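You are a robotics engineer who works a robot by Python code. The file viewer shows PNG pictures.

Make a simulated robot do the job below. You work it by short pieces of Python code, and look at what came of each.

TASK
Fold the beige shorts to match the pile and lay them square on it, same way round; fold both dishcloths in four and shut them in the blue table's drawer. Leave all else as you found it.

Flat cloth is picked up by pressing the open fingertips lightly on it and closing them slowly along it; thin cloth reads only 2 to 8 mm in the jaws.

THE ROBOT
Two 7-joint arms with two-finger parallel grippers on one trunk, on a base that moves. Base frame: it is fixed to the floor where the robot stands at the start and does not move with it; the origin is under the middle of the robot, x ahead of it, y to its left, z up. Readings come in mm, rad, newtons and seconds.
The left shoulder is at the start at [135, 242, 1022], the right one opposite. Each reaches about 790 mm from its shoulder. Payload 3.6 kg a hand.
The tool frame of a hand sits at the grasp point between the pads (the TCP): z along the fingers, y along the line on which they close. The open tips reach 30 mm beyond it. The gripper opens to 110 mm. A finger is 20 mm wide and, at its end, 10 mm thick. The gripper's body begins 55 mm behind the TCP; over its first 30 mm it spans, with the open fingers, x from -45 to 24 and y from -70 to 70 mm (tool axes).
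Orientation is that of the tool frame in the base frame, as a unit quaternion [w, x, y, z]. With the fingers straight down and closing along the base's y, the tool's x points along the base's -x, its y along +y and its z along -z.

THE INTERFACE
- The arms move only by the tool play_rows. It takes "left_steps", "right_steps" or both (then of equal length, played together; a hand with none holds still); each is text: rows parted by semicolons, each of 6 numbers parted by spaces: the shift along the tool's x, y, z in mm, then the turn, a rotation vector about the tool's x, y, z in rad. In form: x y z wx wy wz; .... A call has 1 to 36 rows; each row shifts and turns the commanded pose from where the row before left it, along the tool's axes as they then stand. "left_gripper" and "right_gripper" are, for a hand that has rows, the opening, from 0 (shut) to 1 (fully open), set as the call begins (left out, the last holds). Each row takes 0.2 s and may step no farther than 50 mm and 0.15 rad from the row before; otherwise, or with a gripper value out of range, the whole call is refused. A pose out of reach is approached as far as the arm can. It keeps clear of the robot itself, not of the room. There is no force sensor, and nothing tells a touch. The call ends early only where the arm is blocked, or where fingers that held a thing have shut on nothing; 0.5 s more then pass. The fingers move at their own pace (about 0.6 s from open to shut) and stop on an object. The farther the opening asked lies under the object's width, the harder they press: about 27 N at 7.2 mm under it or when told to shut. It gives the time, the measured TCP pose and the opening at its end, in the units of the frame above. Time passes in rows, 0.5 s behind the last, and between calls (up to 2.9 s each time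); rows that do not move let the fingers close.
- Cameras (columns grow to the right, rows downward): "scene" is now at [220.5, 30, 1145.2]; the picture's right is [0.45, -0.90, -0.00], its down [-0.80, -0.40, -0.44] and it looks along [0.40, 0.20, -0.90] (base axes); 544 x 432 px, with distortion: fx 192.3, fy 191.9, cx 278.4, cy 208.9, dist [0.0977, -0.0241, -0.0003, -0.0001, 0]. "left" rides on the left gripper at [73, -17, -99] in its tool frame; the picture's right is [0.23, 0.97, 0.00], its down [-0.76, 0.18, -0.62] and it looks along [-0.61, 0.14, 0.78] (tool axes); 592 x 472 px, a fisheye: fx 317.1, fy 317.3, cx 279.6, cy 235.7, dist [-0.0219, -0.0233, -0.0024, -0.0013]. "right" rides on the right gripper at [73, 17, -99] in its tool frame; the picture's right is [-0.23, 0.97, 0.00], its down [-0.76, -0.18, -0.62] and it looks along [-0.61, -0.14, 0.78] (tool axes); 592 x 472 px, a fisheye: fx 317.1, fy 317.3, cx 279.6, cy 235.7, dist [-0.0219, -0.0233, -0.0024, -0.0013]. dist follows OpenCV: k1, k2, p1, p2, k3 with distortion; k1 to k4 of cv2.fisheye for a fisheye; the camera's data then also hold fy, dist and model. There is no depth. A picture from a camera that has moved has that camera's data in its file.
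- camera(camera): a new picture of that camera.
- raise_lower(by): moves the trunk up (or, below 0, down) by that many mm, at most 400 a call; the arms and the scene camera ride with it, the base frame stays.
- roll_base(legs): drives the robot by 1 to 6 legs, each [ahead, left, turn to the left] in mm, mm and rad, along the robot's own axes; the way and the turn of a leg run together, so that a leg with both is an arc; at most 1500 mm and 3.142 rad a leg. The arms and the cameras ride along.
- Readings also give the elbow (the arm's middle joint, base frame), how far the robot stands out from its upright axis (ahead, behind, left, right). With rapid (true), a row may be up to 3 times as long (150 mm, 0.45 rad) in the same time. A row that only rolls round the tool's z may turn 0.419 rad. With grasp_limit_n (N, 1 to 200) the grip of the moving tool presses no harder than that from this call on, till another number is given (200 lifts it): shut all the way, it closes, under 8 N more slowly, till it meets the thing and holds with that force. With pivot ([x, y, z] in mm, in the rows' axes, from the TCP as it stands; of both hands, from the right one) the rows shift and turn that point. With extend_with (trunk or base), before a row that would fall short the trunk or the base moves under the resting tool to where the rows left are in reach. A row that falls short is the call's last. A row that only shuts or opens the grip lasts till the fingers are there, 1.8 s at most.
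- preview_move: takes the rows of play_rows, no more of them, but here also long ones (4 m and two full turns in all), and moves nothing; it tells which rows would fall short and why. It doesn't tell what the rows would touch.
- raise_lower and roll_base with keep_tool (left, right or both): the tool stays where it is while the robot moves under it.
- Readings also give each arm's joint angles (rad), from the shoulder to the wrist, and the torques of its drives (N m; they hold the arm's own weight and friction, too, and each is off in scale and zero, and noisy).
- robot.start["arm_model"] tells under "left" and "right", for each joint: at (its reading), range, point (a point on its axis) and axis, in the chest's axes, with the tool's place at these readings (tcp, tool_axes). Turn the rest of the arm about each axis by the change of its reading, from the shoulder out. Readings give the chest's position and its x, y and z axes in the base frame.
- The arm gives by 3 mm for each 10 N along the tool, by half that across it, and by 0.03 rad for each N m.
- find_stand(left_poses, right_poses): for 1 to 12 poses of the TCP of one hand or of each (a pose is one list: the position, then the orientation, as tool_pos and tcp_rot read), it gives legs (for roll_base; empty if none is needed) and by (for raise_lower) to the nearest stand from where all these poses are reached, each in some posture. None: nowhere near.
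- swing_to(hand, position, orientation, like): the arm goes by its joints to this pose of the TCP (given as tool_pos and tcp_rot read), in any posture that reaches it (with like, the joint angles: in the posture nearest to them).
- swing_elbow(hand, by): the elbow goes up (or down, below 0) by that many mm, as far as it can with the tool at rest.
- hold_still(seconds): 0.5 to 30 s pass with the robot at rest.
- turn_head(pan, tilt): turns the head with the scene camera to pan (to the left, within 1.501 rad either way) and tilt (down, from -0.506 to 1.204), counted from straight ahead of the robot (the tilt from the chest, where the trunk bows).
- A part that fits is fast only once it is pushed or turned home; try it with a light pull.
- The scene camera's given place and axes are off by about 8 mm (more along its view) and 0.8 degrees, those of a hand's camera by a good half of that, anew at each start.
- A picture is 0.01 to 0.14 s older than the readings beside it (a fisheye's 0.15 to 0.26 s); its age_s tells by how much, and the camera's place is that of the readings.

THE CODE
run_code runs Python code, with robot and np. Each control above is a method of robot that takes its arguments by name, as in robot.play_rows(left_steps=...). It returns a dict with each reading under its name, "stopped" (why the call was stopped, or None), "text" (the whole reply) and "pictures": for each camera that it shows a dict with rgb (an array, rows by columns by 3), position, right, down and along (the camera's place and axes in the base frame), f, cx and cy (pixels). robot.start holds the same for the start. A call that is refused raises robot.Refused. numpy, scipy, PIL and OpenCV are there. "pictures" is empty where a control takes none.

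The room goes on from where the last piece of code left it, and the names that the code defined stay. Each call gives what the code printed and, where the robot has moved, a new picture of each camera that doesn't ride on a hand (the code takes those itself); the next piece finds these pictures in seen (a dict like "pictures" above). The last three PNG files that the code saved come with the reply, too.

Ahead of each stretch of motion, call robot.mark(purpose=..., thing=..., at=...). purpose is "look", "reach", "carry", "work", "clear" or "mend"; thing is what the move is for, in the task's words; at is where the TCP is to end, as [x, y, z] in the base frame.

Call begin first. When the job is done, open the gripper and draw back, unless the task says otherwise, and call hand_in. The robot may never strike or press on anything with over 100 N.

Request:
begin()

```text
The code runs in /workdir/runs/start0.
time_s: 0.0
left_tool_pos: [424.9, 385.4, 828.3]
left_tcp_rot: [0.003, -0.003, 1.0, 0.003]
left_opening: 110.0
left_joint angles: [0.03, 1.934, 0.094, 2.215, 2.119, -1.405, 1.094]
left_joint torques: [7.82, 9.44, 6.37, -0.72, 0.0, 0.01, -0.05]
left_elbow: [197.1, 531.9, 1122.0]
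right_tool_pos: [407.0, -63.6, 923.3]
right_tcp_rot: [0.001, 0.003, 1.0, -0.002]
right_opening: 110.0
right_joint angles: [2.154, 0.452, -1.497, 2.152, -1.918, 1.955, -2.061]
right_joint torques: [11.51, 0.49, 6.33, -2.27, 0.19, -0.13, -0.1]
right_elbow: [419.0, -351.9, 1097.0]
trunk travel left (down, up): [-142.0, 622.0]
robot x, y, heading: [0.9, 1.0, 0.0]
stands out: [490.0, 270.0, 610.0, 410.0]
chest position: [117.1, 0.1, 1028.3]
chest axes: [[0.946, 0.0, -0.3241], [0.0, 1.0, -0.0001], [0.3241, 0.0001, 0.946]]
head pan, tilt: [0.463, 1.112]
at 0 s; pictures: scene
```

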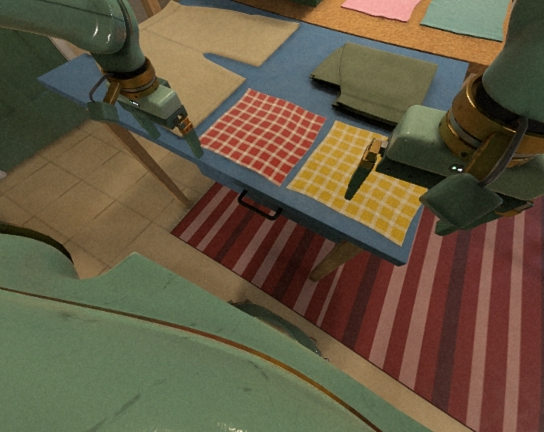

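```python
import cv2, pickle
from PIL import Image
print(robot.start.keys())
print(robot.start['arm_model'])
def show(p,name,s=2,crop=None):
    im=p['rgb'] if isinstance(p,dict) else p
    if crop: im=im[crop[1]:crop[3],crop[0]:crop[2]]
    im=cv2.resize(im,None,fx=s,fy=s,interpolation=cv2.INTER_CUBIC)
    Image.fromarray(im).save(name)
P={}
for c in ['scene','left','right']:
    r=robot.camera(camera=c); P[c]=r['pictures'][c]
    print({k:v for k,v in P[c].items() if k!='rgb'})
    show(P[c],c+'.png',2.5 if c=='scene' else 2)
```

```text
dict_keys(['stopped', 'text', 'time_s', 'left_tool_pos', 'left_tcp_rot', 'left_opening', 'left_joint angles', 'left_joint torques', 'left_elbow', 'right_tool_pos', 'right_tcp_rot', 'right_opening', 'right_joint angles', 'right_joint torques', 'right_elbow', 'trunk travel left (down, up)', 'robot x, y, heading', 'stands out', 'chest position', 'chest axes', 'head pan, tilt', 'pictures', 'arm_model'])
{'left': {'at': [0.02967, 1.9333, 0.09425, 2.21482, 2.11883, -1.40569, 1.09467], 'range': [[-1.15192, 2.96706], [-0.40143, 2.56563], [-2.56563, 2.56563], [0.03491, 2.51327], [-2.86234, 2.86234], [-2.86234, 2.86234], [-3.00197, 3.00197]], 'point': [[19.3, 173.5, 0.1], [19.3, 241.6, 0.1], [18.2, 329.1, 33.3], [44.8, 532.3, 114.2], [135.7, 499.3, 113.7], [292.4, 384.2, 90.4], [310.6, 384.5, 38.5]], 'axis': [[0.0, -1.0, -0.0001], [0.9995, 0.0, 0.0303], [0.0108, -0.9349, -0.3547], [0.1222, 0.3533, -0.9275], [-0.8001, 0.588, 0.1185], [-0.8894, -0.4031, 0.2156], [-0.331, -0.0057, 0.9436]], 'slides': [False, False, False, False, False, False, False], 'tcp': [355.3, 385.2, -88.8], 'tool_axes': [[-0.9436, -0.0044, -0.331], [-0.006, 1.0, 0.0039], [0.331, 0.0057, -0.9436]]}, 'right': {'at': [2.15321, 0.45204, -1.49697, 2.15164, -1.91864, 1.95459, -2.06193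], 'range': [[-1.15192, 2.96706], [-0.40143, 2.56563], [-2.56563, 2.56563], [0.03491, 2.51327], [-2.86234, 2.86234], [-2.86234, 2.86234], [-3.00197, 3.00197]], 'point': [[19.3, -173.8, 0.1], [19.3, -241.9, 0.1], [89.6, -282.7, 46.4], [263.0, -352.0, 163.4], [273.4, -257.1, 178.5], [245.6, -63.3, 174.6], [263.5, -63.4, 122.6]], 'axis': [[0.0, -1.0, -0.0001], [0.5505, 0.0001, -0.8348], [0.751, -0.4368, 0.4952], [-0.5759, -0.0665, 0.8148], [-0.142, 0.9897, -0.0196], [-0.5564, 0.4112, -0.722], [0.3258, -0.0029, -0.9454]], 'slides': [False, False, False, False, False, False, False], 'tcp': [307.5, -63.8, -5.0], 'tool_axes': [[-0.9454, 0.0056, -0.3258], [0.0063, 1.0, -0.0009], [0.3258, -0.0029, -0.9454]]}}
{'position': array([ 220.5,   30. , 1145.2]), 'right': array([ 4.459e-01, -8.951e-01, -2.000e-04]), 'down': array([-0.8025, -0.3997, -0.443 ]), 'along': array([ 0.3964,  0.1976, -0.8965]), 'f': 192.3, 'cx': 278.4, 'cy': 208.9, 'fy': 191.9, 'dist': array([ 0.0977, -0.0241, -0.0003, -0.0001,  0.    ]), 'model': 'radial', 'age_s': 0.127}
{'position': array([350.7, 367.4, 926.8]), 'right': array([-0.231 ,  0.9729,  0.0028]), 'down': array([0.7561, 0.1778, 0.6299]), 'along': array([ 0.6123,  0.1477, -0.7767]), 'f': 317.1, 'cx': 279.6, 'cy': 235.7, 'fy': 317.3, 'dist': array([-0.0219, -0.0233, -0.0024, -0.0013]), 'model': 'fisheye', 'age_s': 0.23}
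{'position': array([ 334.4,  -45.6, 1022.7]), 'right': array([ 0.2329,  0.9724, -0.0032]), 'down': array([ 0.7593, -0.1798,  0.6256]), 'along': array([ 0.6077, -0.1481, -0.7802]), 'f': 317.1, 'cx': 279.6, 'cy': 235.7, 'fy': 317.3, 'dist': array([-0.0219, -0.0233, -0.0024, -0.0013]), 'model': 'fisheye', 'age_s': 0.185}
at 0 s; pictures: scene.png, left.png, right.png
```

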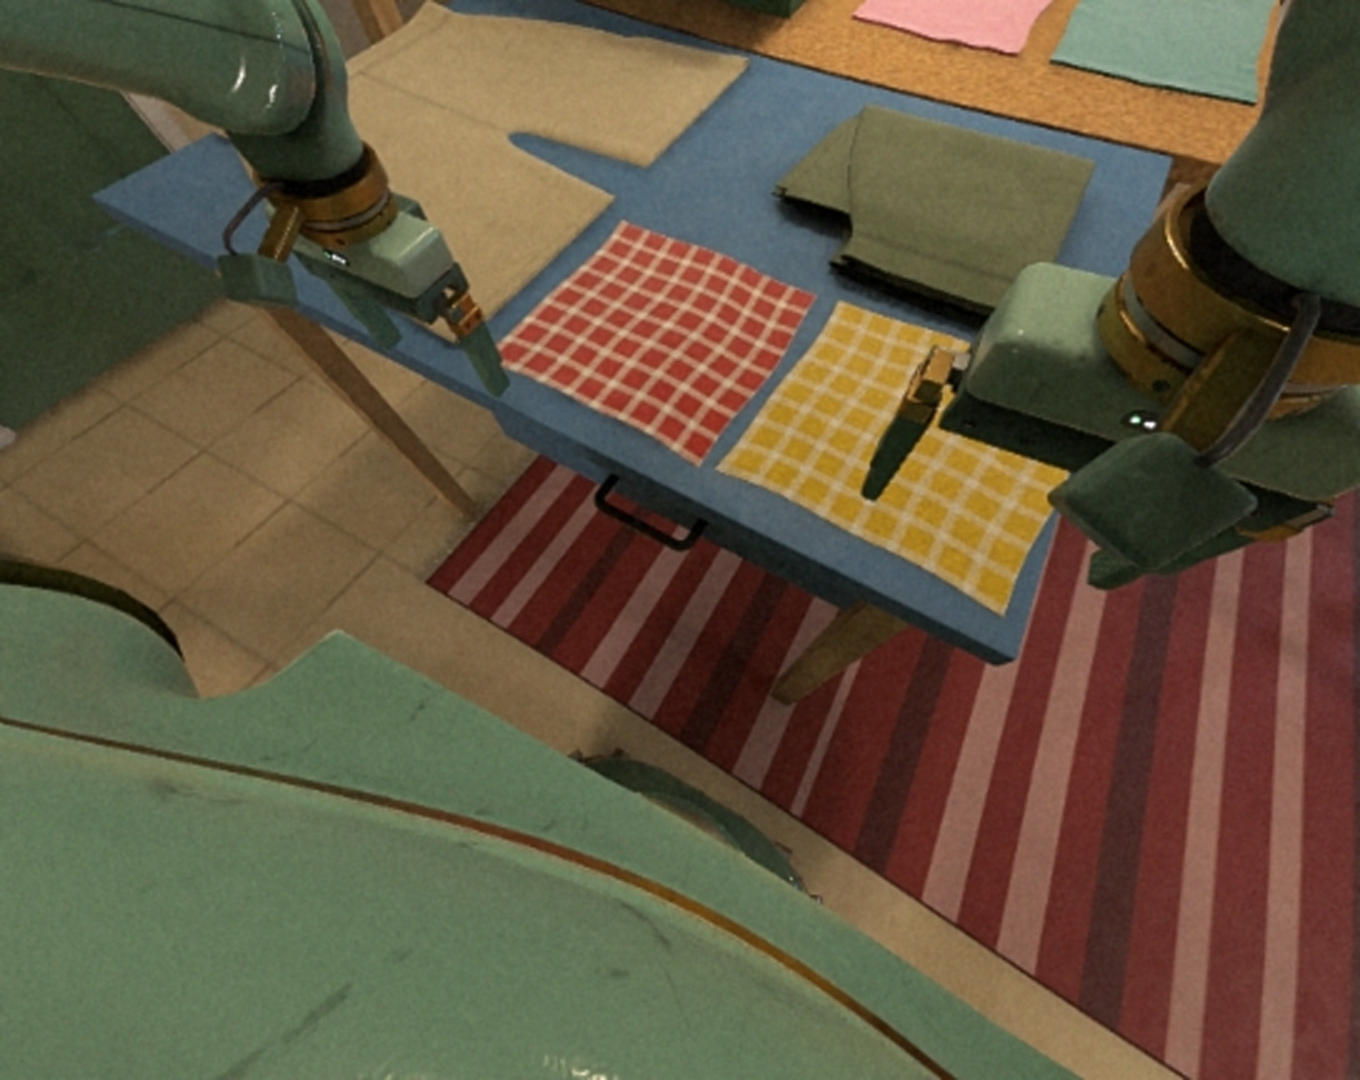

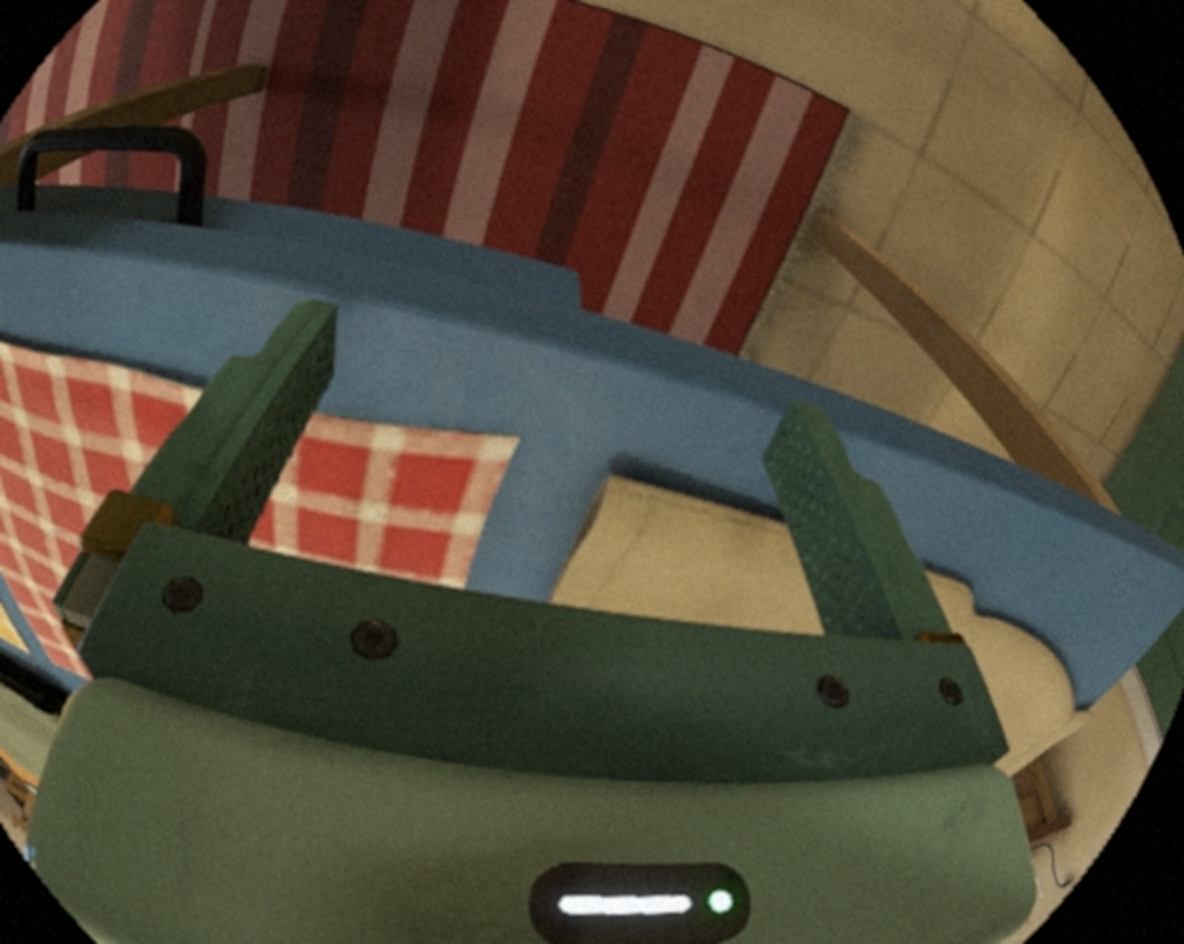

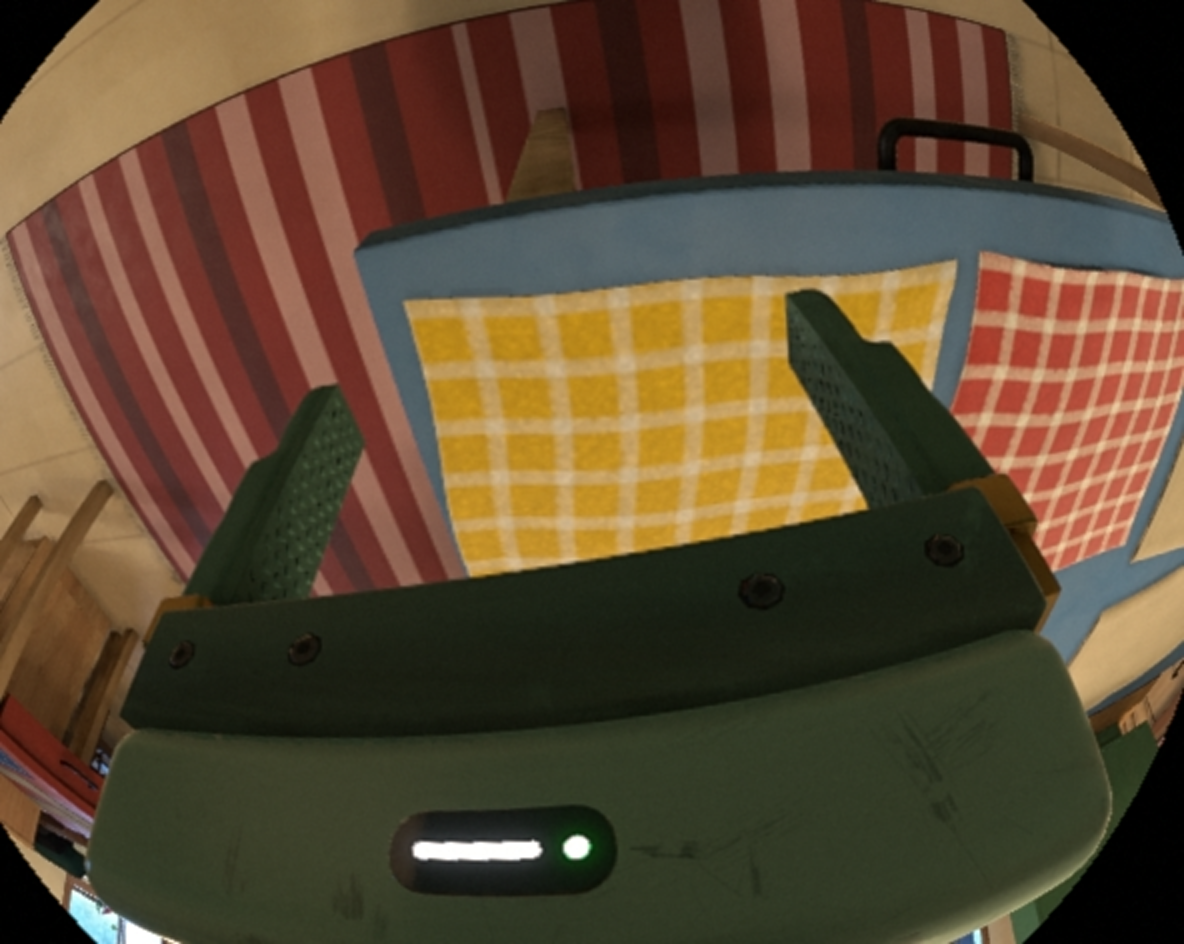

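```python
from scipy.spatial.transform import Rotation as Rot
def ray(p,u,v):
    K=np.array([[p['f'],0,p['cx']],[0,p['fy'],p['cy']],[0,0,1.]])
    pt=np.array([[[u,v]]],float)
    if p['model']=='fisheye':
        xd=(u-p['cx'])/p['f']; yd=(v-p['cy'])/p['fy']; rd=np.hypot(xd,yd)
        k=p['dist']; th=rd
        for _ in range(30):
            th=rd/(1+k[0]*th**2+k[1]*th**4+k[2]*th**6+k[3]*th**8)
        d=np.array([np.sin(th)*xd/rd,np.sin(th)*yd/rd,np.cos(th)])
    else:
        x,y=cv2.undistortPointsIter(pt,K,np.array(p['dist']),None,None,(3,100,1e-9))[0,0]
        d=np.array([x,y,1.])
    d=d[0]*np.array(p['right'])+d[1]*np.array(p['down'])+d[2]*np.array(p['along'])
    return np.array(p['position'],float),d/np.linalg.norm(d)
def proj(p,X):
    X=np.atleast_2d(np.array(X,float))-p['position']
    c=np.stack([X@p['right'],X@p['down'],X@p['along']],1)
    k=p['dist']
    if p['model']=='fisheye':
        r=np.hypot(c[:,0],c[:,1])+1e-9; th=np.arctan2(r,c[:,2])
        rd=th*(1+k[0]*th**2+k[1]*th**4+k[2]*th**6+k[3]*th**8)
        x=c[:,0]/r*rd; y=c[:,1]/r*rd
        bad=th>1.3
    else:
        x0=c[:,0]/c[:,2]; y0=c[:,1]/c[:,2]; r2=x0**2+y0**2
        g=1+k[0]*r2+k[1]*r2**2+k[4]*r2**3
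        x=x0*g+2*k[2]*x0*y0+k[3]*(r2+2*x0**2); y=y0*g+k[2]*(r2+2*y0**2)+2*k[3]*x0*y0
        bad=(c[:,2]<=0)|(r2>4.2)
    o=np.stack([x*p['f']+p['cx'],y*p['fy']+p['cy']],1); o[bad]=-1e4
    return o
def un(u,s): return (u+0.5)/s-0.5
def onz(p,u,v,z,s=1):
    o,d=ray(p,un(u,s),un(v,s)); return o+d*(z-o[2])/d[2]
def tri(*obs):
    A=np.zeros((3,3)); b=np.zeros(3); R=[]
    for p,u,v,s in obs:
        o,d=ray(p,un(u,s),un(v,s)); M=np.eye(3)-np.outer(d,d); A+=M; b+=M@o; R.append((o,M))
    X=np.linalg.solve(A,b)
    return X.round(1),[round(float(np.linalg.norm(M@(X-o))),1) for o,M in R]
np.set_printoptions(suppress=True,precision=3,linewidth=150)
P0=dict(P)
S,L,R_=P['scene'],P['left'],P['right']
print(tri((S,1005,612,2.5),(R_,404,301,2)))
print(tri((S,717,469,2.5),(R_,957,261,2)))
print(tri((S,700,464,2.5),(R_,980,252,2)))
print(tri((S,497,352,2.5),(L,518,437,2)))
print('tc',tri((S,1018,657,2.5),(R_,355,250,2)))
print('handle',tri((S,600,500,2.5),(R_,1022,140,2),(L,190,142,2)))
print('handle',tri((S,685,545,2.5),(R_,893,130,2),(L,35,142,2)))
print('drawer corner',tri((S,503,433,2.5),(L,578,270,2)))
def ortho(p,z,x0=350,x1=1150,y0=-250,y1=1150,s=1.0,grid=100):
    ys=np.arange(y1,y0,-1/s); xs=np.arange(x1,x0,-1/s)
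    Y,X=np.meshgrid(ys,xs)
    uv=proj(p,np.stack([X.ravel(),Y.ravel(),np.full(X.size,z)],1)).astype(np.float32)
    im=cv2.remap(p['rgb'],uv[:,0].reshape(X.shape),uv[:,1].reshape(X.shape),cv2.INTER_CUBIC)
    im=im.copy()
    if grid:
        ov=im.copy()
        for x in np.arange(np.ceil(x0/grid)*grid,x1,grid):
            r=int(round((x1-x)*s)); cv2.line(ov,(0,r),(im.shape[1],r),(255,255,255),1); cv2.putText(im,str(int(x)),(2,r-2),0,0.45,(255,255,255),1);cv2.putText(ov,str(int(x)),(2,r-2),0,0.45,(255,255,255),1)
        for y in np.arange(np.ceil(y0/grid)*grid,y1,grid):
            c=int(round((y1-y)*s)); cv2.line(ov,(c,0),(c,im.shape[0]),(255,255,255),1); cv2.putText(im,str(int(y)),(c+2,12),0,0.45,(255,255,255),1);cv2.putText(ov,str(int(y)),(c+2,12),0,0.45,(255,255,255),1)
        im=cv2.addWeighted(im,0.75,ov,0.25,0)
    return im
def save(im,n): Image.fromarray(im).save(n)
```

```text
(array([ 421.9, -135. ,  772.7]), [1.6, 1.6])
(array([450.6, 123.2, 763.5]), [2.1, 2.1])
(array([448.5, 140.1, 761.7]), [1.1, 1.1])
(array([467.5, 382. , 769.5]), [2.7, 2.7])
tc (array([ 393.2, -149.8,  769.6]), [0.7, 0.7])
handle (array([401.2, 230.5, 694.4]), [4.5, 3.0, 2.1])
handle (array([396.1, 127.2, 693.7]), [4.1, 3.2, 1.3])
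drawer corner (array([441.3, 399.2, 665. ]), [3.8, 3.8])
at 0 s; pictures: none, as the robot has not moved
```

```python
save(ortho(S,765,x0=330,x1=1300,y0=-300,y1=1300,s=1),'o.png')
show(S,'c.png',5,(270,20,470,160))
```

```text
at 0 s; pictures: o.png, c.png
```

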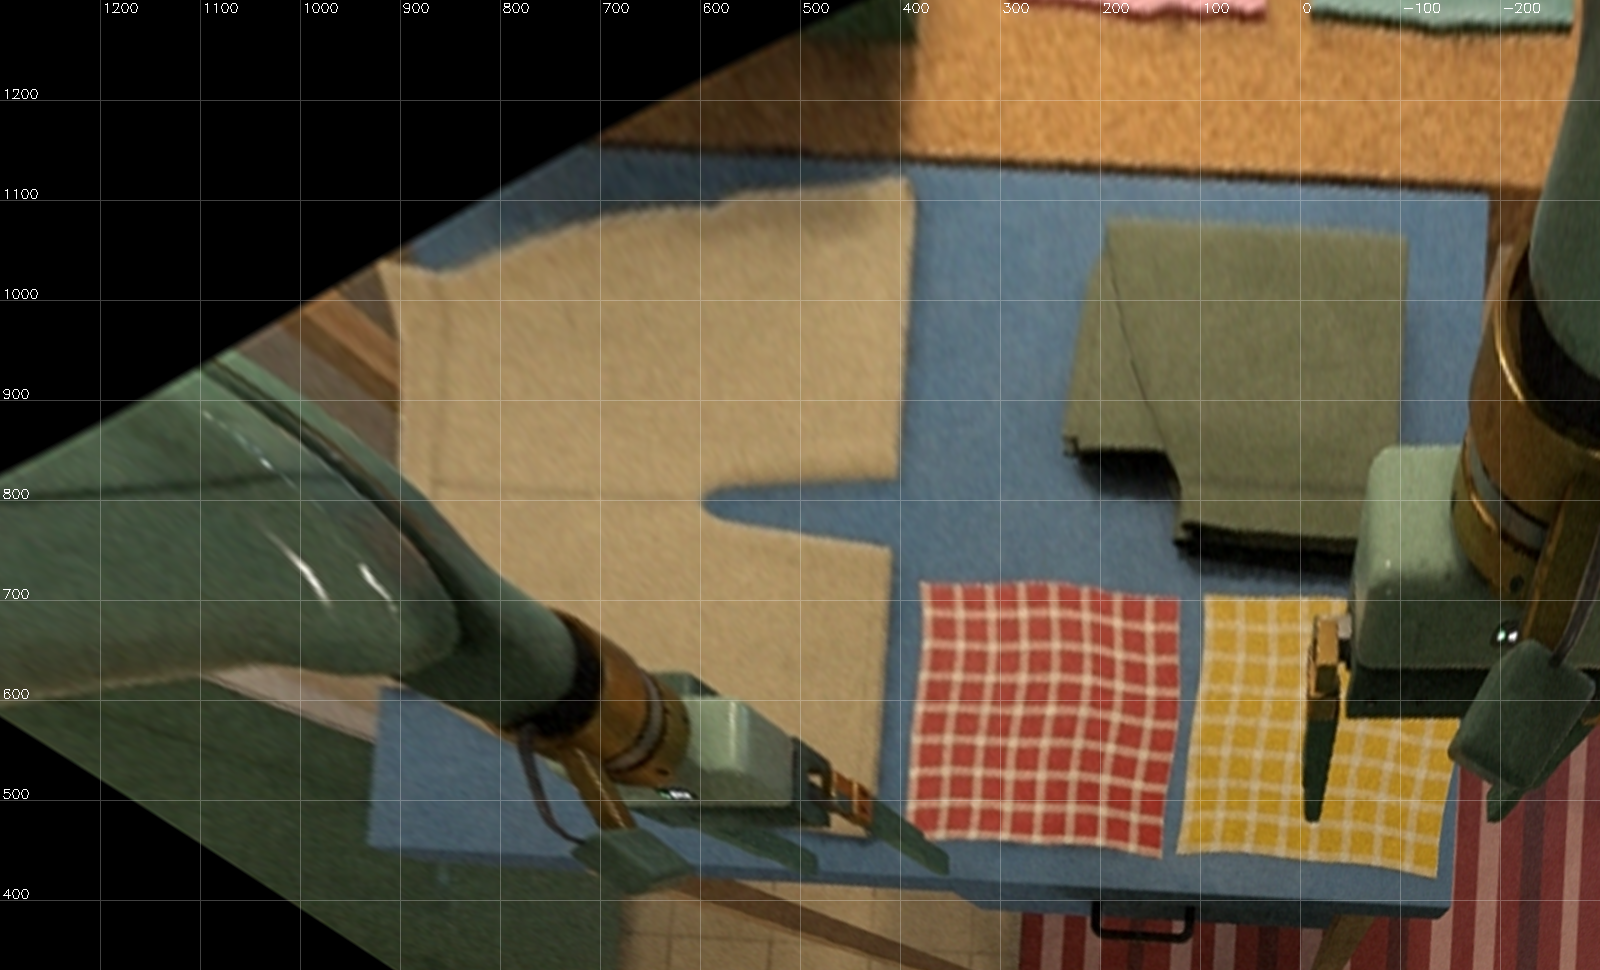

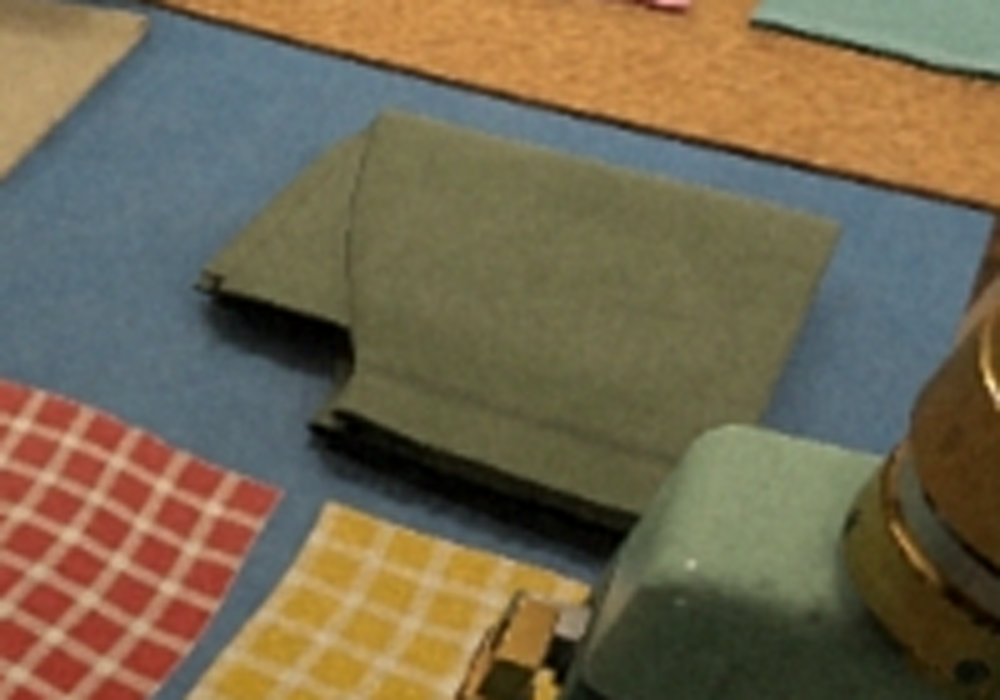

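```python
print('legs',onz(S,480,515,0,2.5),onz(S,785,698,0,2.5), onz(L,825,215,0,2), onz(L,265,75,0,2),onz(R_,550,110,0,2))
for uv in [(340,630),(580,760),(820,900),(1080,1080),(200,697)]:
    print(uv,[onz(S,*uv,z,2.5).round(0) for z in (1080,1000,765,0)])
for uv in [(620,755),(720,800),(790,860)]:
    print('wheel',uv,[onz(S,*uv,z,2.5).round(0) for z in (250,150,70)])
def quat(Rm):
    q=Rot.from_matrix(Rm).as_quat(); return [q[3],q[0],q[1],q[2]]
def mat(q): return Rot.from_quat([q[1],q[2],q[3],q[0]]).as_matrix()
DOWN=np.diag([-1.,1,-1])
def ori(yaw=0,tilt=0,roll=0):
    # yaw about the vertical (deg); tilt>0: fingertips point away (along heading), about tool y
    return Rot.from_euler('z',yaw,degrees=True).as_matrix()@Rot.from_euler('y',-tilt,degrees=True).as_matrix()@Rot.from_euler('x',roll,degrees=True).as_matrix()@DOWN
print(ori(0,30)[:,2])
for t in (0,20,35,50):
    print(t,robot.find_stand(left_poses=[[1010,870,790]+quat(ori(0,t))],right_poses=[[1080,430,790]+quat(ori(0,t))]))
```

```text
legs [493.652 803.267   0.   ] [425.068 -87.127   0.   ] [481.616 828.906   0.   ] [444.014 -57.253   0.   ] [429.601 -87.191   0.   ]
(340, 630) [array([ 215.,   79., 1080.]), array([ 207.,  139., 1000.]), array([186., 317., 765.]), array([115., 893.,   0.])]
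(580, 760) [array([ 215.,   43., 1080.]), array([ 208.,   58., 1000.]), array([188., 104., 765.]), array([122., 254.,   0.])]
(820, 900) [array([ 215.,   13., 1080.]), array([ 209.,   -8., 1000.]), array([191., -69., 765.]), array([ 132., -268.,    0.])]
(1080, 1080) [array([ 214.,  -12., 1080.]), array([ 207.,  -63., 1000.]), array([ 184., -214.,  765.]), array([ 111., -706.,    0.])]
(200, 697) [array([ 202.,   88., 1080.]), array([ 178.,  158., 1000.]), array([110., 365., 765.]), array([-111., 1040.,    0.])]
wheel (620, 755) [array([178., 150., 250.]), array([173., 163., 150.]), array([169., 174.,  70.])]
wheel (720, 800) [array([194., -24., 250.]), array([192., -30., 150.]), array([189., -35.,  70.])]
wheel (790, 860) [array([ 174., -149.,  250.]), array([ 169., -169.,  150.]), array([ 165., -185.,   70.])]
[ 0.5    0.    -0.866]
0 {'stopped': None, 'text': 'legs: [[750.0, 1050.0, 0.0], [0.0, 0.0, -0.262]]\nby: 100.0', 'legs': [[750.0, 1050.0, 0.0], [0.0, 0.0, -0.262]], 'by': 100.0, 'pictures': {}}
20 {'stopped': None, 'text': 'legs: [[750.0, 1125.0, 0.0], [0.0, 0.0, -0.262]]\nby: 100.0', 'legs': [[750.0, 1125.0, 0.0], [0.0, 0.0, -0.262]], 'by': 100.0, 'pictures': {}}
35 {'stopped': None, 'text': 'legs: [[825.0, 1200.0, 0.0], [0.0, 0.0, -1.047]]\nby: -100.0', 'legs': [[825.0, 1200.0, 0.0], [0.0, 0.0, -1.047]], 'by': -100.0, 'pictures': {}}
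50 {'stopped': None, 'text': 'legs: [[600.0, 1125.0, 0.0], [0.0, 0.0, -0.262]]\nby: 0.0', 'legs': [[600.0, 1125.0, 0.0], [0.0, 0.0, -0.262]], 'by': 0.0, 'pictures': {}}
at 0 s; pictures: scene
```

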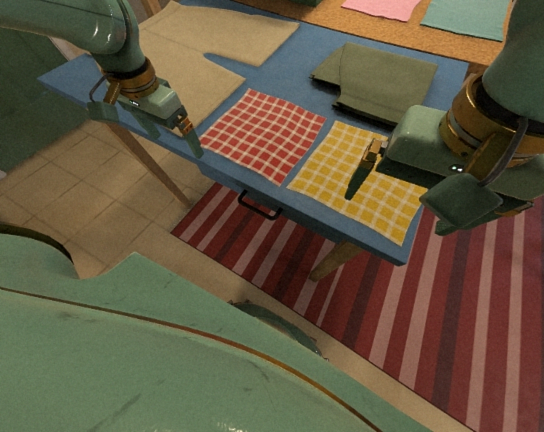

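```python
for x in (750,800,850,900,950,1000,1050):
  for t in (0,25,45):
    r=robot.find_stand(left_poses=[[x-40,870,790]+quat(ori(0,t))],right_poses=[[x,430,790]+quat(ori(0,t))])
    print(x,t,r and (r.get('legs'),r.get('by')))
```

```text
750 0 ([[300.0, 375.0, 0.0]], 100.0)
750 25 ([[150.0, 375.0, 0.0]], 0.0)
750 45 ([[150.0, 375.0, 0.0]], 0.0)
800 0 ([[300.0, 450.0, 0.0]], 100.0)
800 25 ([[300.0, 375.0, 0.0]], 100.0)
800 45 ([[150.0, 450.0, 0.0]], 0.0)
850 0 ([[300.0, 600.0, 0.0]], 100.0)
850 25 ([[300.0, 450.0, 0.0]], 100.0)
850 45 ([[300.0, 375.0, 0.0]], 100.0)
900 0 ([[300.0, 600.0, 0.0]], 100.0)
900 25 ([[300.0, 525.0, 0.0]], 100.0)
900 45 ([[300.0, 450.0, 0.0]], 100.0)
950 0 ([[600.0, 1125.0, 0.0], [0.0, 0.0, -0.262]], -100.0)
950 25 ([[300.0, 600.0, 0.0]], 100.0)
950 45 ([[225.0, 675.0, 0.0]], 0.0)
1000 0 ([[750.0, 1050.0, 0.0], [0.0, 0.0, -0.262]], 100.0)
1000 25 ([[300.0, 600.0, 0.0]], 100.0)
1000 45 ([[225.0, 675.0, 0.0]], 0.0)
1050 0 ([[750.0, 1050.0, 0.0], [0.0, 0.0, -0.262]], 100.0)
1050 25 ([[675.0, 1200.0, 0.0], [0.0, 0.0, -0.524]], -100.0)
1050 45 ([[300.0, 600.0, 0.0]], 100.0)
at 0 s; pictures: scene
```

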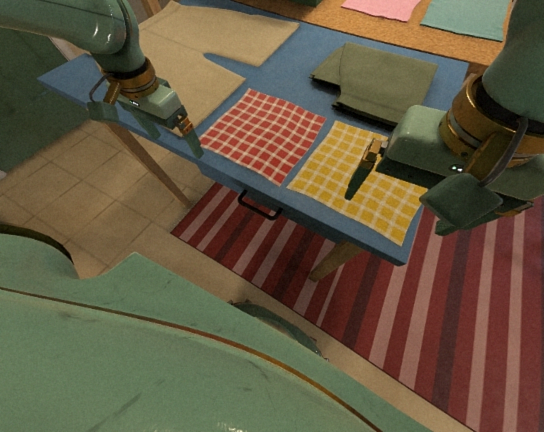

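```python
def avg(c,n=6):
    ps=[robot.camera(camera=c)['pictures'][c] for _ in range(n)]
    p=dict(ps[-1]); p['rgb']=np.mean([q['rgb'].astype(float) for q in ps],0).round().astype(np.uint8); return p
S0=avg('scene',8)
robot.mark(purpose='reach',thing='beige shorts',at=[425,385,928])
r=robot.raise_lower(by=100); print(r['text'])
robot.mark(purpose='look',thing='beige shorts',at=[425,385,928])
r=robot.turn_head(pan=0.75,tilt=0.75); ST=r
S1=avg('scene'); show(S1,'s.png',2.5)
print({k:v for k,v in S1.items() if k!='rgb'})
```

```text
time_s: 1.8
left_tool_pos: [425.6, 385.5, 926.8]
left_tcp_rot: [0.005, -0.002, 1.0, 0.003]
left_opening: 110.0
left_joint angles: [-0.262, 2.248, 0.077, 2.066, 2.232, -1.056, 0.848]
left_joint torques: [10.17, 7.54, 5.5, -2.01, 0.06, -0.09, -0.08]
left_elbow: [209.0, 484.2, 1286.1]
right_tool_pos: [408.2, -63.4, 1021.9]
right_tcp_rot: [-0.001, 0.003, 1.0, -0.003]
right_opening: 110.0
right_joint angles: [2.162, 0.443, -1.684, 2.009, -1.789, 1.785, -2.162]
right_joint torques: [12.89, 0.4, 7.32, -2.48, 0.25, -0.05, -0.05]
right_elbow: [368.0, -348.9, 1231.0]
trunk travel left (down, up): [-242.0, 522.0]
robot x, y, heading: [1.0, 1.0, 0.0]
stands out: [480.0, 270.0, 560.0, 410.0]
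chest position: [75.8, 0.3, 1127.2]
chest axes: [[0.9783, -0.0001, -0.2073], [0.0, 1.0, -0.0002], [0.2073, 0.0002, 0.9783]]
head pan, tilt: [0.463, 1.112]
{'position': array([ 172.4,   61.8, 1277.9]), 'right': array([ 0.681, -0.732, -0.   ]), 'down': array([-0.5  , -0.465, -0.731]), 'along': array([ 0.535,  0.498, -0.683]), 'f': 192.3, 'cx': 278.4, 'cy': 208.9, 'fy': 191.9, 'dist': array([ 0.098, -0.024, -0.   , -0.   ,  0.   ]), 'model': 'radial', 'age_s': 0.102}
at 3 s; pictures: scene, s.png
```

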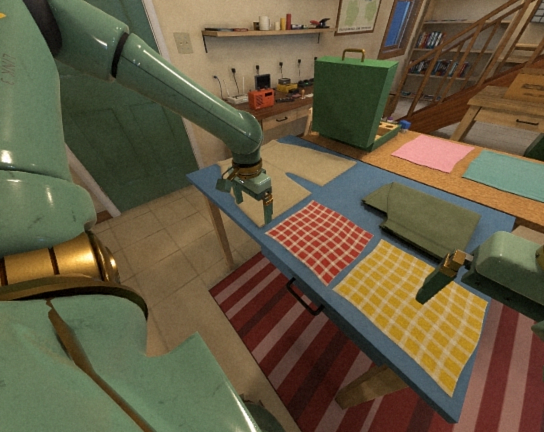

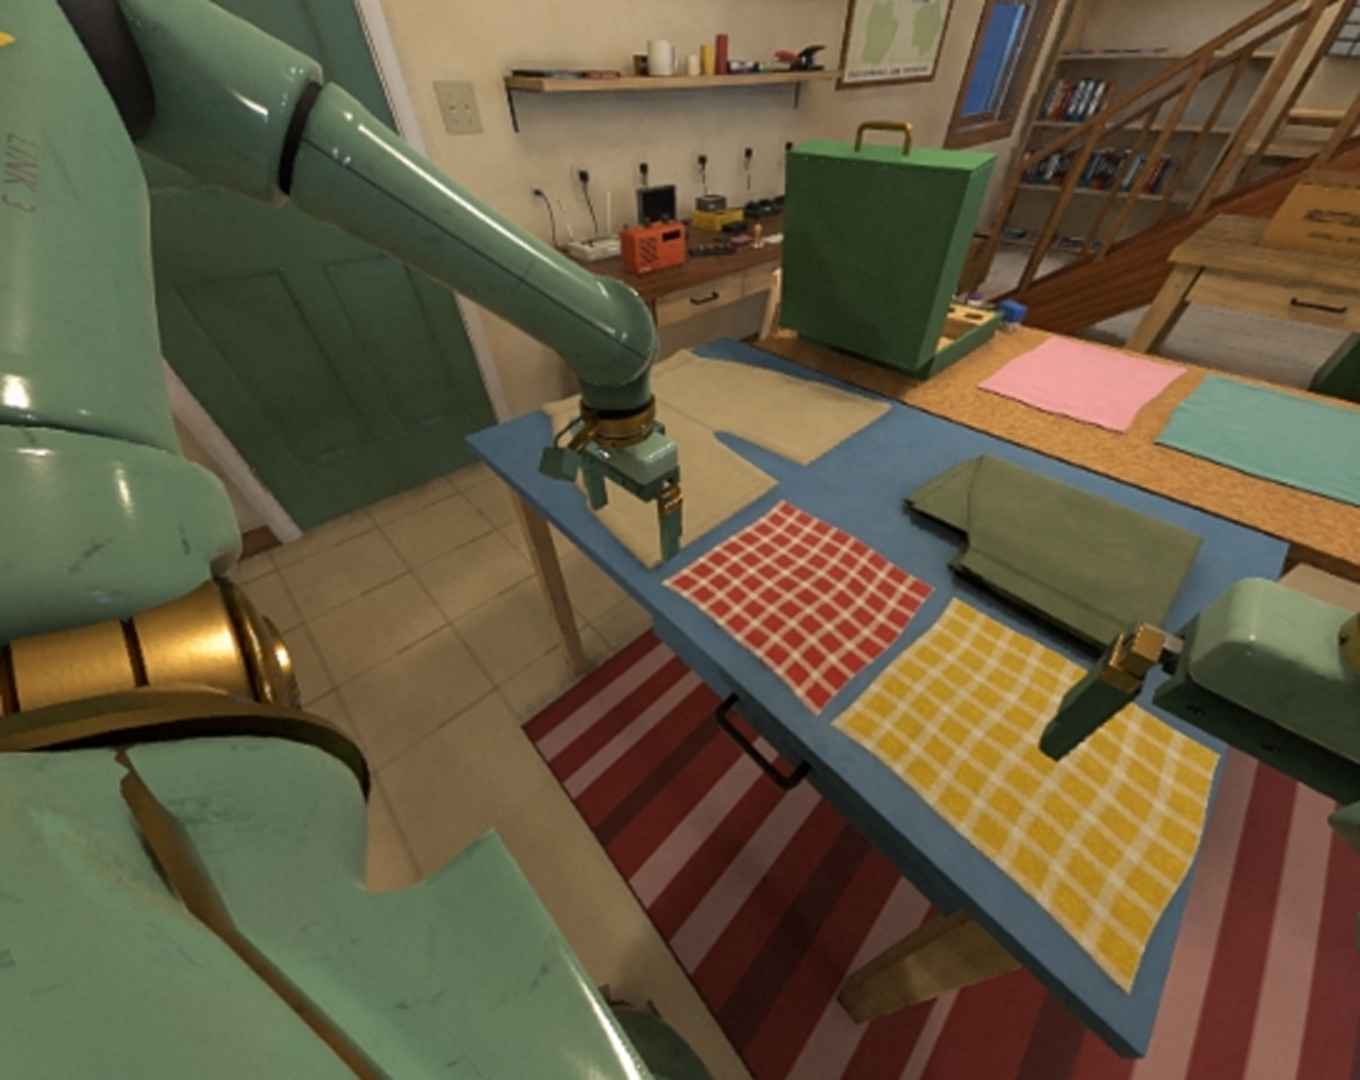

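```python
save(ortho(S1,765,x0=330,x1=1300,y0=-300,y1=1100,s=1),'o.png')
print('door',onz(S1,302,535,0,2.5),onz(S1,480,460,0,2.5),'leg',onz(S1,575,675,0,2.5),onz(S1,850,1010,0,2.5))
L1=avg('left',3); R1=avg('right',3)
show(L1,'l.png'); show(R1,'r.png')
for n,a,b in [('hem far',(748,58),(892,406)),('hem far in',(648,166),(806,464)),('hem near in',(614,199),(779,483)),('crotch',(508,137),(713,434)),('pile far left',(866,107),(984,455)),('pile far right',(1094,160),(1203,537)),('pile hem',(776,190),(906,498)),('table nl',(93,197),(466,437)),('table fr',(1172,156),(1289,541)),('red fl',(624,221),(784,501)),('red fr',(818,297),(935,590)),('yel nl',(717,469),(832,722)),('yel nr',(1005,612),(1130,992))]:
    print(n,tri((S0,*a,2.5),(S1,*b,2.5)),onz(S0,*a,765,2.5).round(),onz(S1,*b,765,2.5).round())
```

```text
door [ 155.653 1994.336    0.   ] [ 819.793 1975.012    0.   ] leg [465.37  812.769   0.   ] [417.638 -87.24    0.   ]
hem far (array([1047.4,  362.3,  797. ]), [0.7, 0.7]) [1122.  393.  765.] [1106.  382.  765.]
hem far in (array([802.4, 388.5, 779.4]), [0.3, 0.3]) [826. 402. 765.] [820. 398. 765.]
hem near in (array([719.8, 387.6, 785.6]), [0.6, 0.6]) [748. 408. 765.] [743. 401. 765.]
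crotch (array([754.6, 560.8, 788.8]), [1.2, 1.2]) [792. 596. 765.] [781. 585. 765.]
pile far left (array([976.6, 172.8, 808.2]), [0.4, 0.4]) [1073.  191.  765.] [1051.  183.  765.]
pile far right (array([953.4, -89.7, 815.9]), [2.5, 2.5]) [1065. -105.  765.] [1041. -109.  765.]
pile hem (array([817.6, 220.7, 787.9]), [1.4, 1.4]) [854. 234. 765.] [849. 227. 765.]
table nl (array([442.6, 883.9, 783.7]), [0.2, 0.2]) [454. 928. 765.] [453. 915. 765.]
table fr (array([1095.6, -186.5,  770.6]), [1.8, 1.8]) [1108. -188.  765.] [1106. -191.  765.]
red fl (array([678.8, 349.5, 794.6]), [0.2, 0.2]) [717. 377. 765.] [710. 367. 765.]
red fr (array([664.8, 111.3, 793.6]), [0.5, 0.5]) [700. 118. 765.] [694. 114. 765.]
yel nl (array([427.6, 114.3, 797.5]), [0.4, 0.4]) [447. 122. 765.] [444. 118. 765.]
yel nr (array([ 406.9, -124.1,  798.1]), [2.5, 2.5]) [ 426. -137.  765.] [ 421. -139.  765.]
at 3 s; pictures: o.png, l.png, r.png
```

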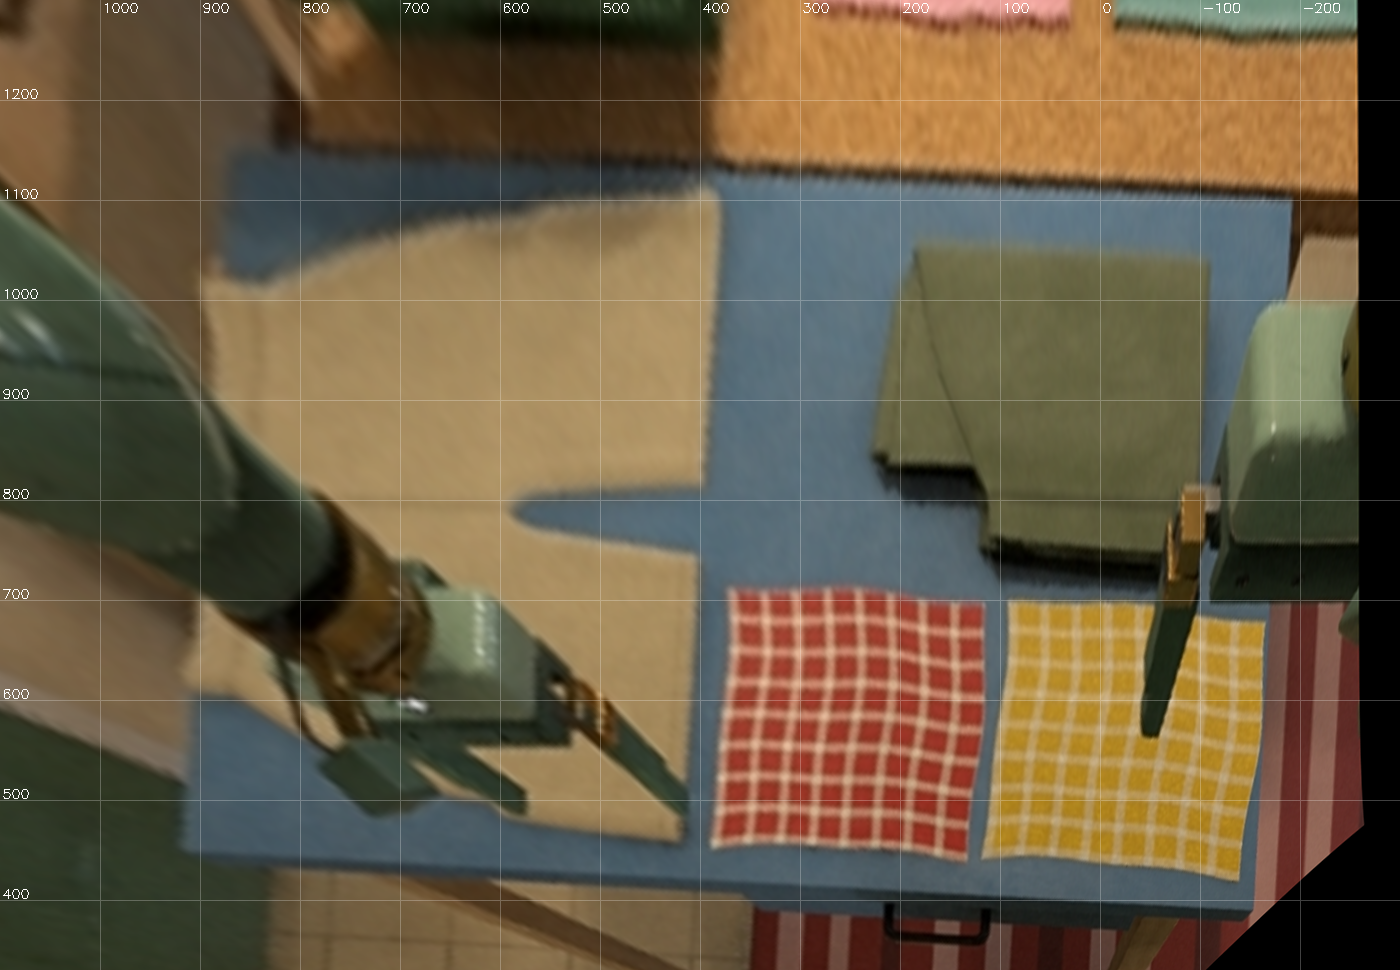

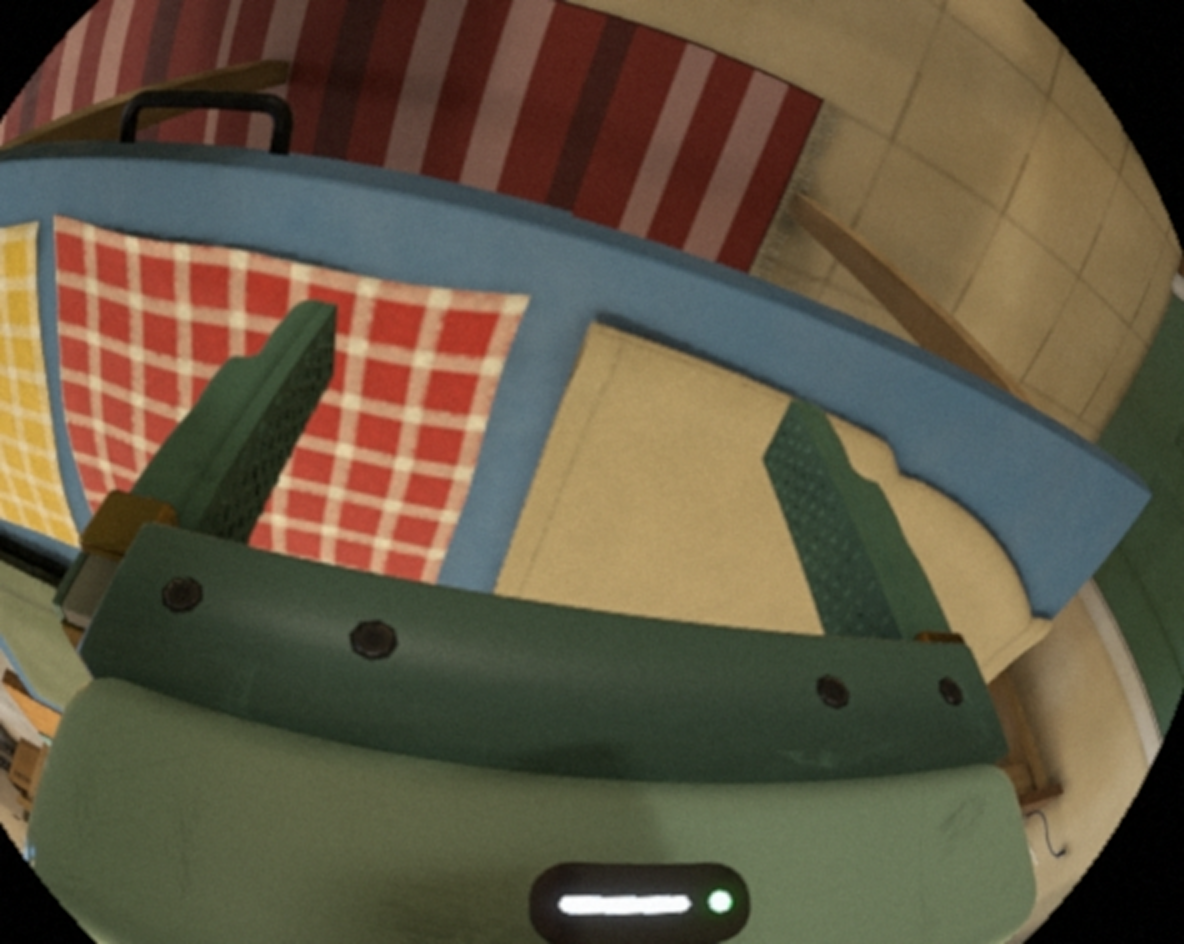

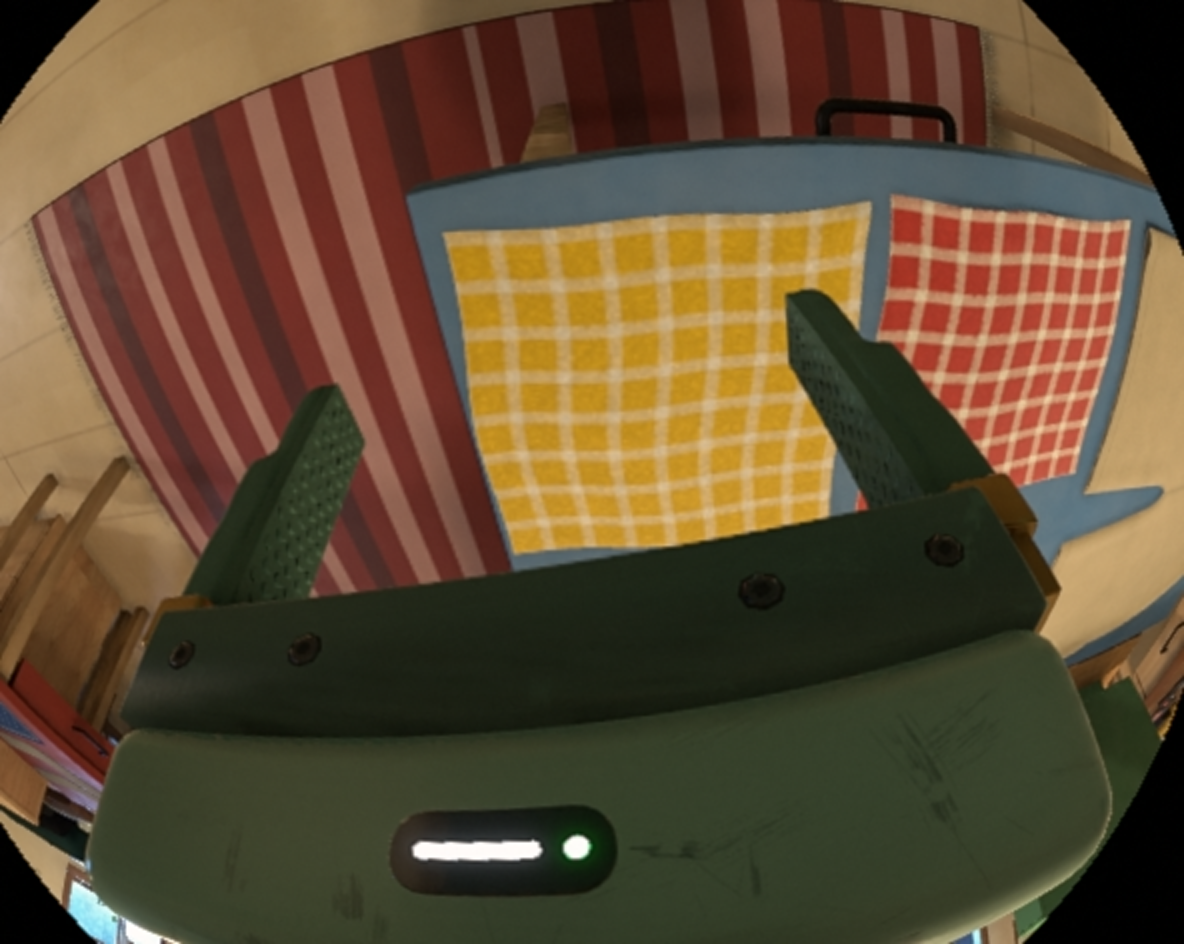

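```python
from scipy.optimize import least_squares
L0,R0=P0['left'],P0['right']
IM={'S0':(S0,'scene',0),'S1':(S1,'scene',0),'L0':(L0,'left',0),'R0':(R0,'right',0),'L1':(L1,'left',0),'R1':(R1,'right',0)}
OB=[]
def ob(name,*l):
    for k,u,v,s in l: OB.append((name,k,un(u,s),un(v,s)))
ob('t_ynr',('S0',1005,612,2.5),('S1',1130,992,2.5),('R0',404,301,2),('R1',444,233,2))
ob('t_ynl',('S0',717,469,2.5),('S1',832,722,2.5),('R0',957,261,2),('R1',871,202,2),('L1',38,222,2))
ob('t_rnr',('S0',700,464,2.5),('S1',819,713,2.5),('R0',980,252,2),('R1',892,196,2),('L1',56,216,2))
ob('t_rnl',('S1',663,582,2.5),('L0',518,437,2),('R1',1131,221,2),('L1',529,296,2))
ob('t_rfl',('S0',624,221,2.5),('S1',784,501,2.5),('R1',1077,472,2))
ob('t_rfr',('S0',818,297,2.5),('S1',935,590,2.5))
ob('t_yfr',('S1',1229,746,2.5),('R1',514,553,2))
ob('t_tnr',('S0',1018,657,2.5),('S1',1145,1056,2.5),('R0',355,250,2),('R1',407,196,2))
ob('t_tnl',('S0',93,197,2.5),('S1',466,437,2.5),('L1',1152,494,2))
ob('t_tfr',('S0',1172,156,2.5),('S1',1289,541,2.5))
ob('hemn',('S1',651,568,2.5),('L0',610,475,2),('L1',593,322,2),('R1',1148,229,2))
ob('hemni',('S0',614,199,2.5),('S1',779,483,2.5),('R1',1086,493,2))
ob('f_rug',('S0',426,581,2.5),('S1',522,725,2.5),('L0',849,108,2),('L1',823,99,2),('R0',1004,30,2),('R1',979,27,2))
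ob('f_rug2',('R0',7,236,2),('R1',32,216,2))
def corr(p,e):
    q=dict(p); A=np.stack([p['right'],p['down'],p['along']],1)
    U,_,Vt=np.linalg.svd(A); A=U@Vt
    q['position']=np.array(p['position'])+A@e[:3]
    B=A@Rot.from_rotvec(e[3:6]).as_matrix()
    q['right'],q['down'],q['along']=B.T
    return q
CAL={c:np.zeros(6) for c in ('scene','left','right')}
def bundle():
    global CAL,ZT,PT
    names=sorted({o[0] for o in OB}); ims=list(IM)
    X0=[]
    for n in names:
        o=[x for x in OB if x[0]==n][0]
        X0.append(onz(IM[o[1]][0],o[2],o[3],0 if n.startswith('f_') else 767))
    cams=['scene','left','right']
    def unpack(x):
        E={c:x[6*i:6*i+6]*[1,1,1,.001,.001,.001] for i,c in enumerate(cams)}
        D={k:x[19+6*i:25+6*i]*[1,1,1,.001,.001,.001] for i,k in enumerate(ims)}
        return E,x[18],D,x[19+6*len(ims):].reshape(-1,3)
    def res(x):
        E,zt,D,X=unpack(x); out=[]
        C={k:corr(IM[k][0],E[IM[k][1]]+D[k]) for k in ims}
        for n,k,u,v in OB: out+=list((proj(C[k],X[names.index(n)])[0]-[u,v])/0.7)
        for i,n in enumerate(names):
            if n.startswith('t_'): out.append((X[i,2]-zt)/1.0)
            if n.startswith('f_'): out.append((X[i,2]-4)/3)
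        out+=list(E['scene']/[5,5,8,.009,.009,.009])
        for c in cams[1:]: out+=list(E[c]/[3,3,4,.005,.005,.005])
        for k in ims: out+=list(D[k]/[1.2,1.2,1.2,.002,.002,.002])
        return np.array(out)
    x0=np.concatenate([np.zeros(18),[767],np.zeros(6*len(ims)),np.ravel(X0)])
    s=least_squares(res,x0,loss='soft_l1',f_scale=2)
    CAL,ZT,D,X=unpack(s.x); PT=dict(zip(names,X))
    cov=np.linalg.pinv(s.jac.T@s.jac)
    print('zt',ZT,'+-',cov[18,18]**.5,'rms',np.sqrt(np.mean(s.fun[:2*len(OB)]**2))*0.7)
    for c in CAL: print(c,CAL[c])
    for n in PT: print(n,PT[n].round(1))
bundle()
```

```text
zt 780.17537469684 +- 3.0605502316511615 rms 0.4697093454243455
scene [3.812 1.422 1.446 0.008 0.001 0.005]
left [-0.494 -1.384  0.683 -0.    -0.004  0.001]
right [ 0.597  0.453 -2.141  0.004  0.003 -0.004]
f_rug [301.2 798.9   3.4]
f_rug2 [  171.  -1296.5     4. ]
hemn [459.9 407.3 783.3]
hemni [741.5 394.7 778.3]
t_rfl [705.9 362.  780.4]
t_rfr [686.8 111.1 780.2]
t_rnl [455.2 379.1 780.2]
t_rnr [440.3 131.1 779.9]
t_tfr [1083.8 -187.   780.2]
t_tnl [456.3 899.6 780.2]
t_tnr [ 390.1 -146.1  779.9]
t_yfr [ 673.5 -162.2  780.2]
t_ynl [443.2 116.  780.4]
t_ynr [ 418.3 -132.7  780.3]
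at 3 s; pictures: none, as the robot has not moved
```

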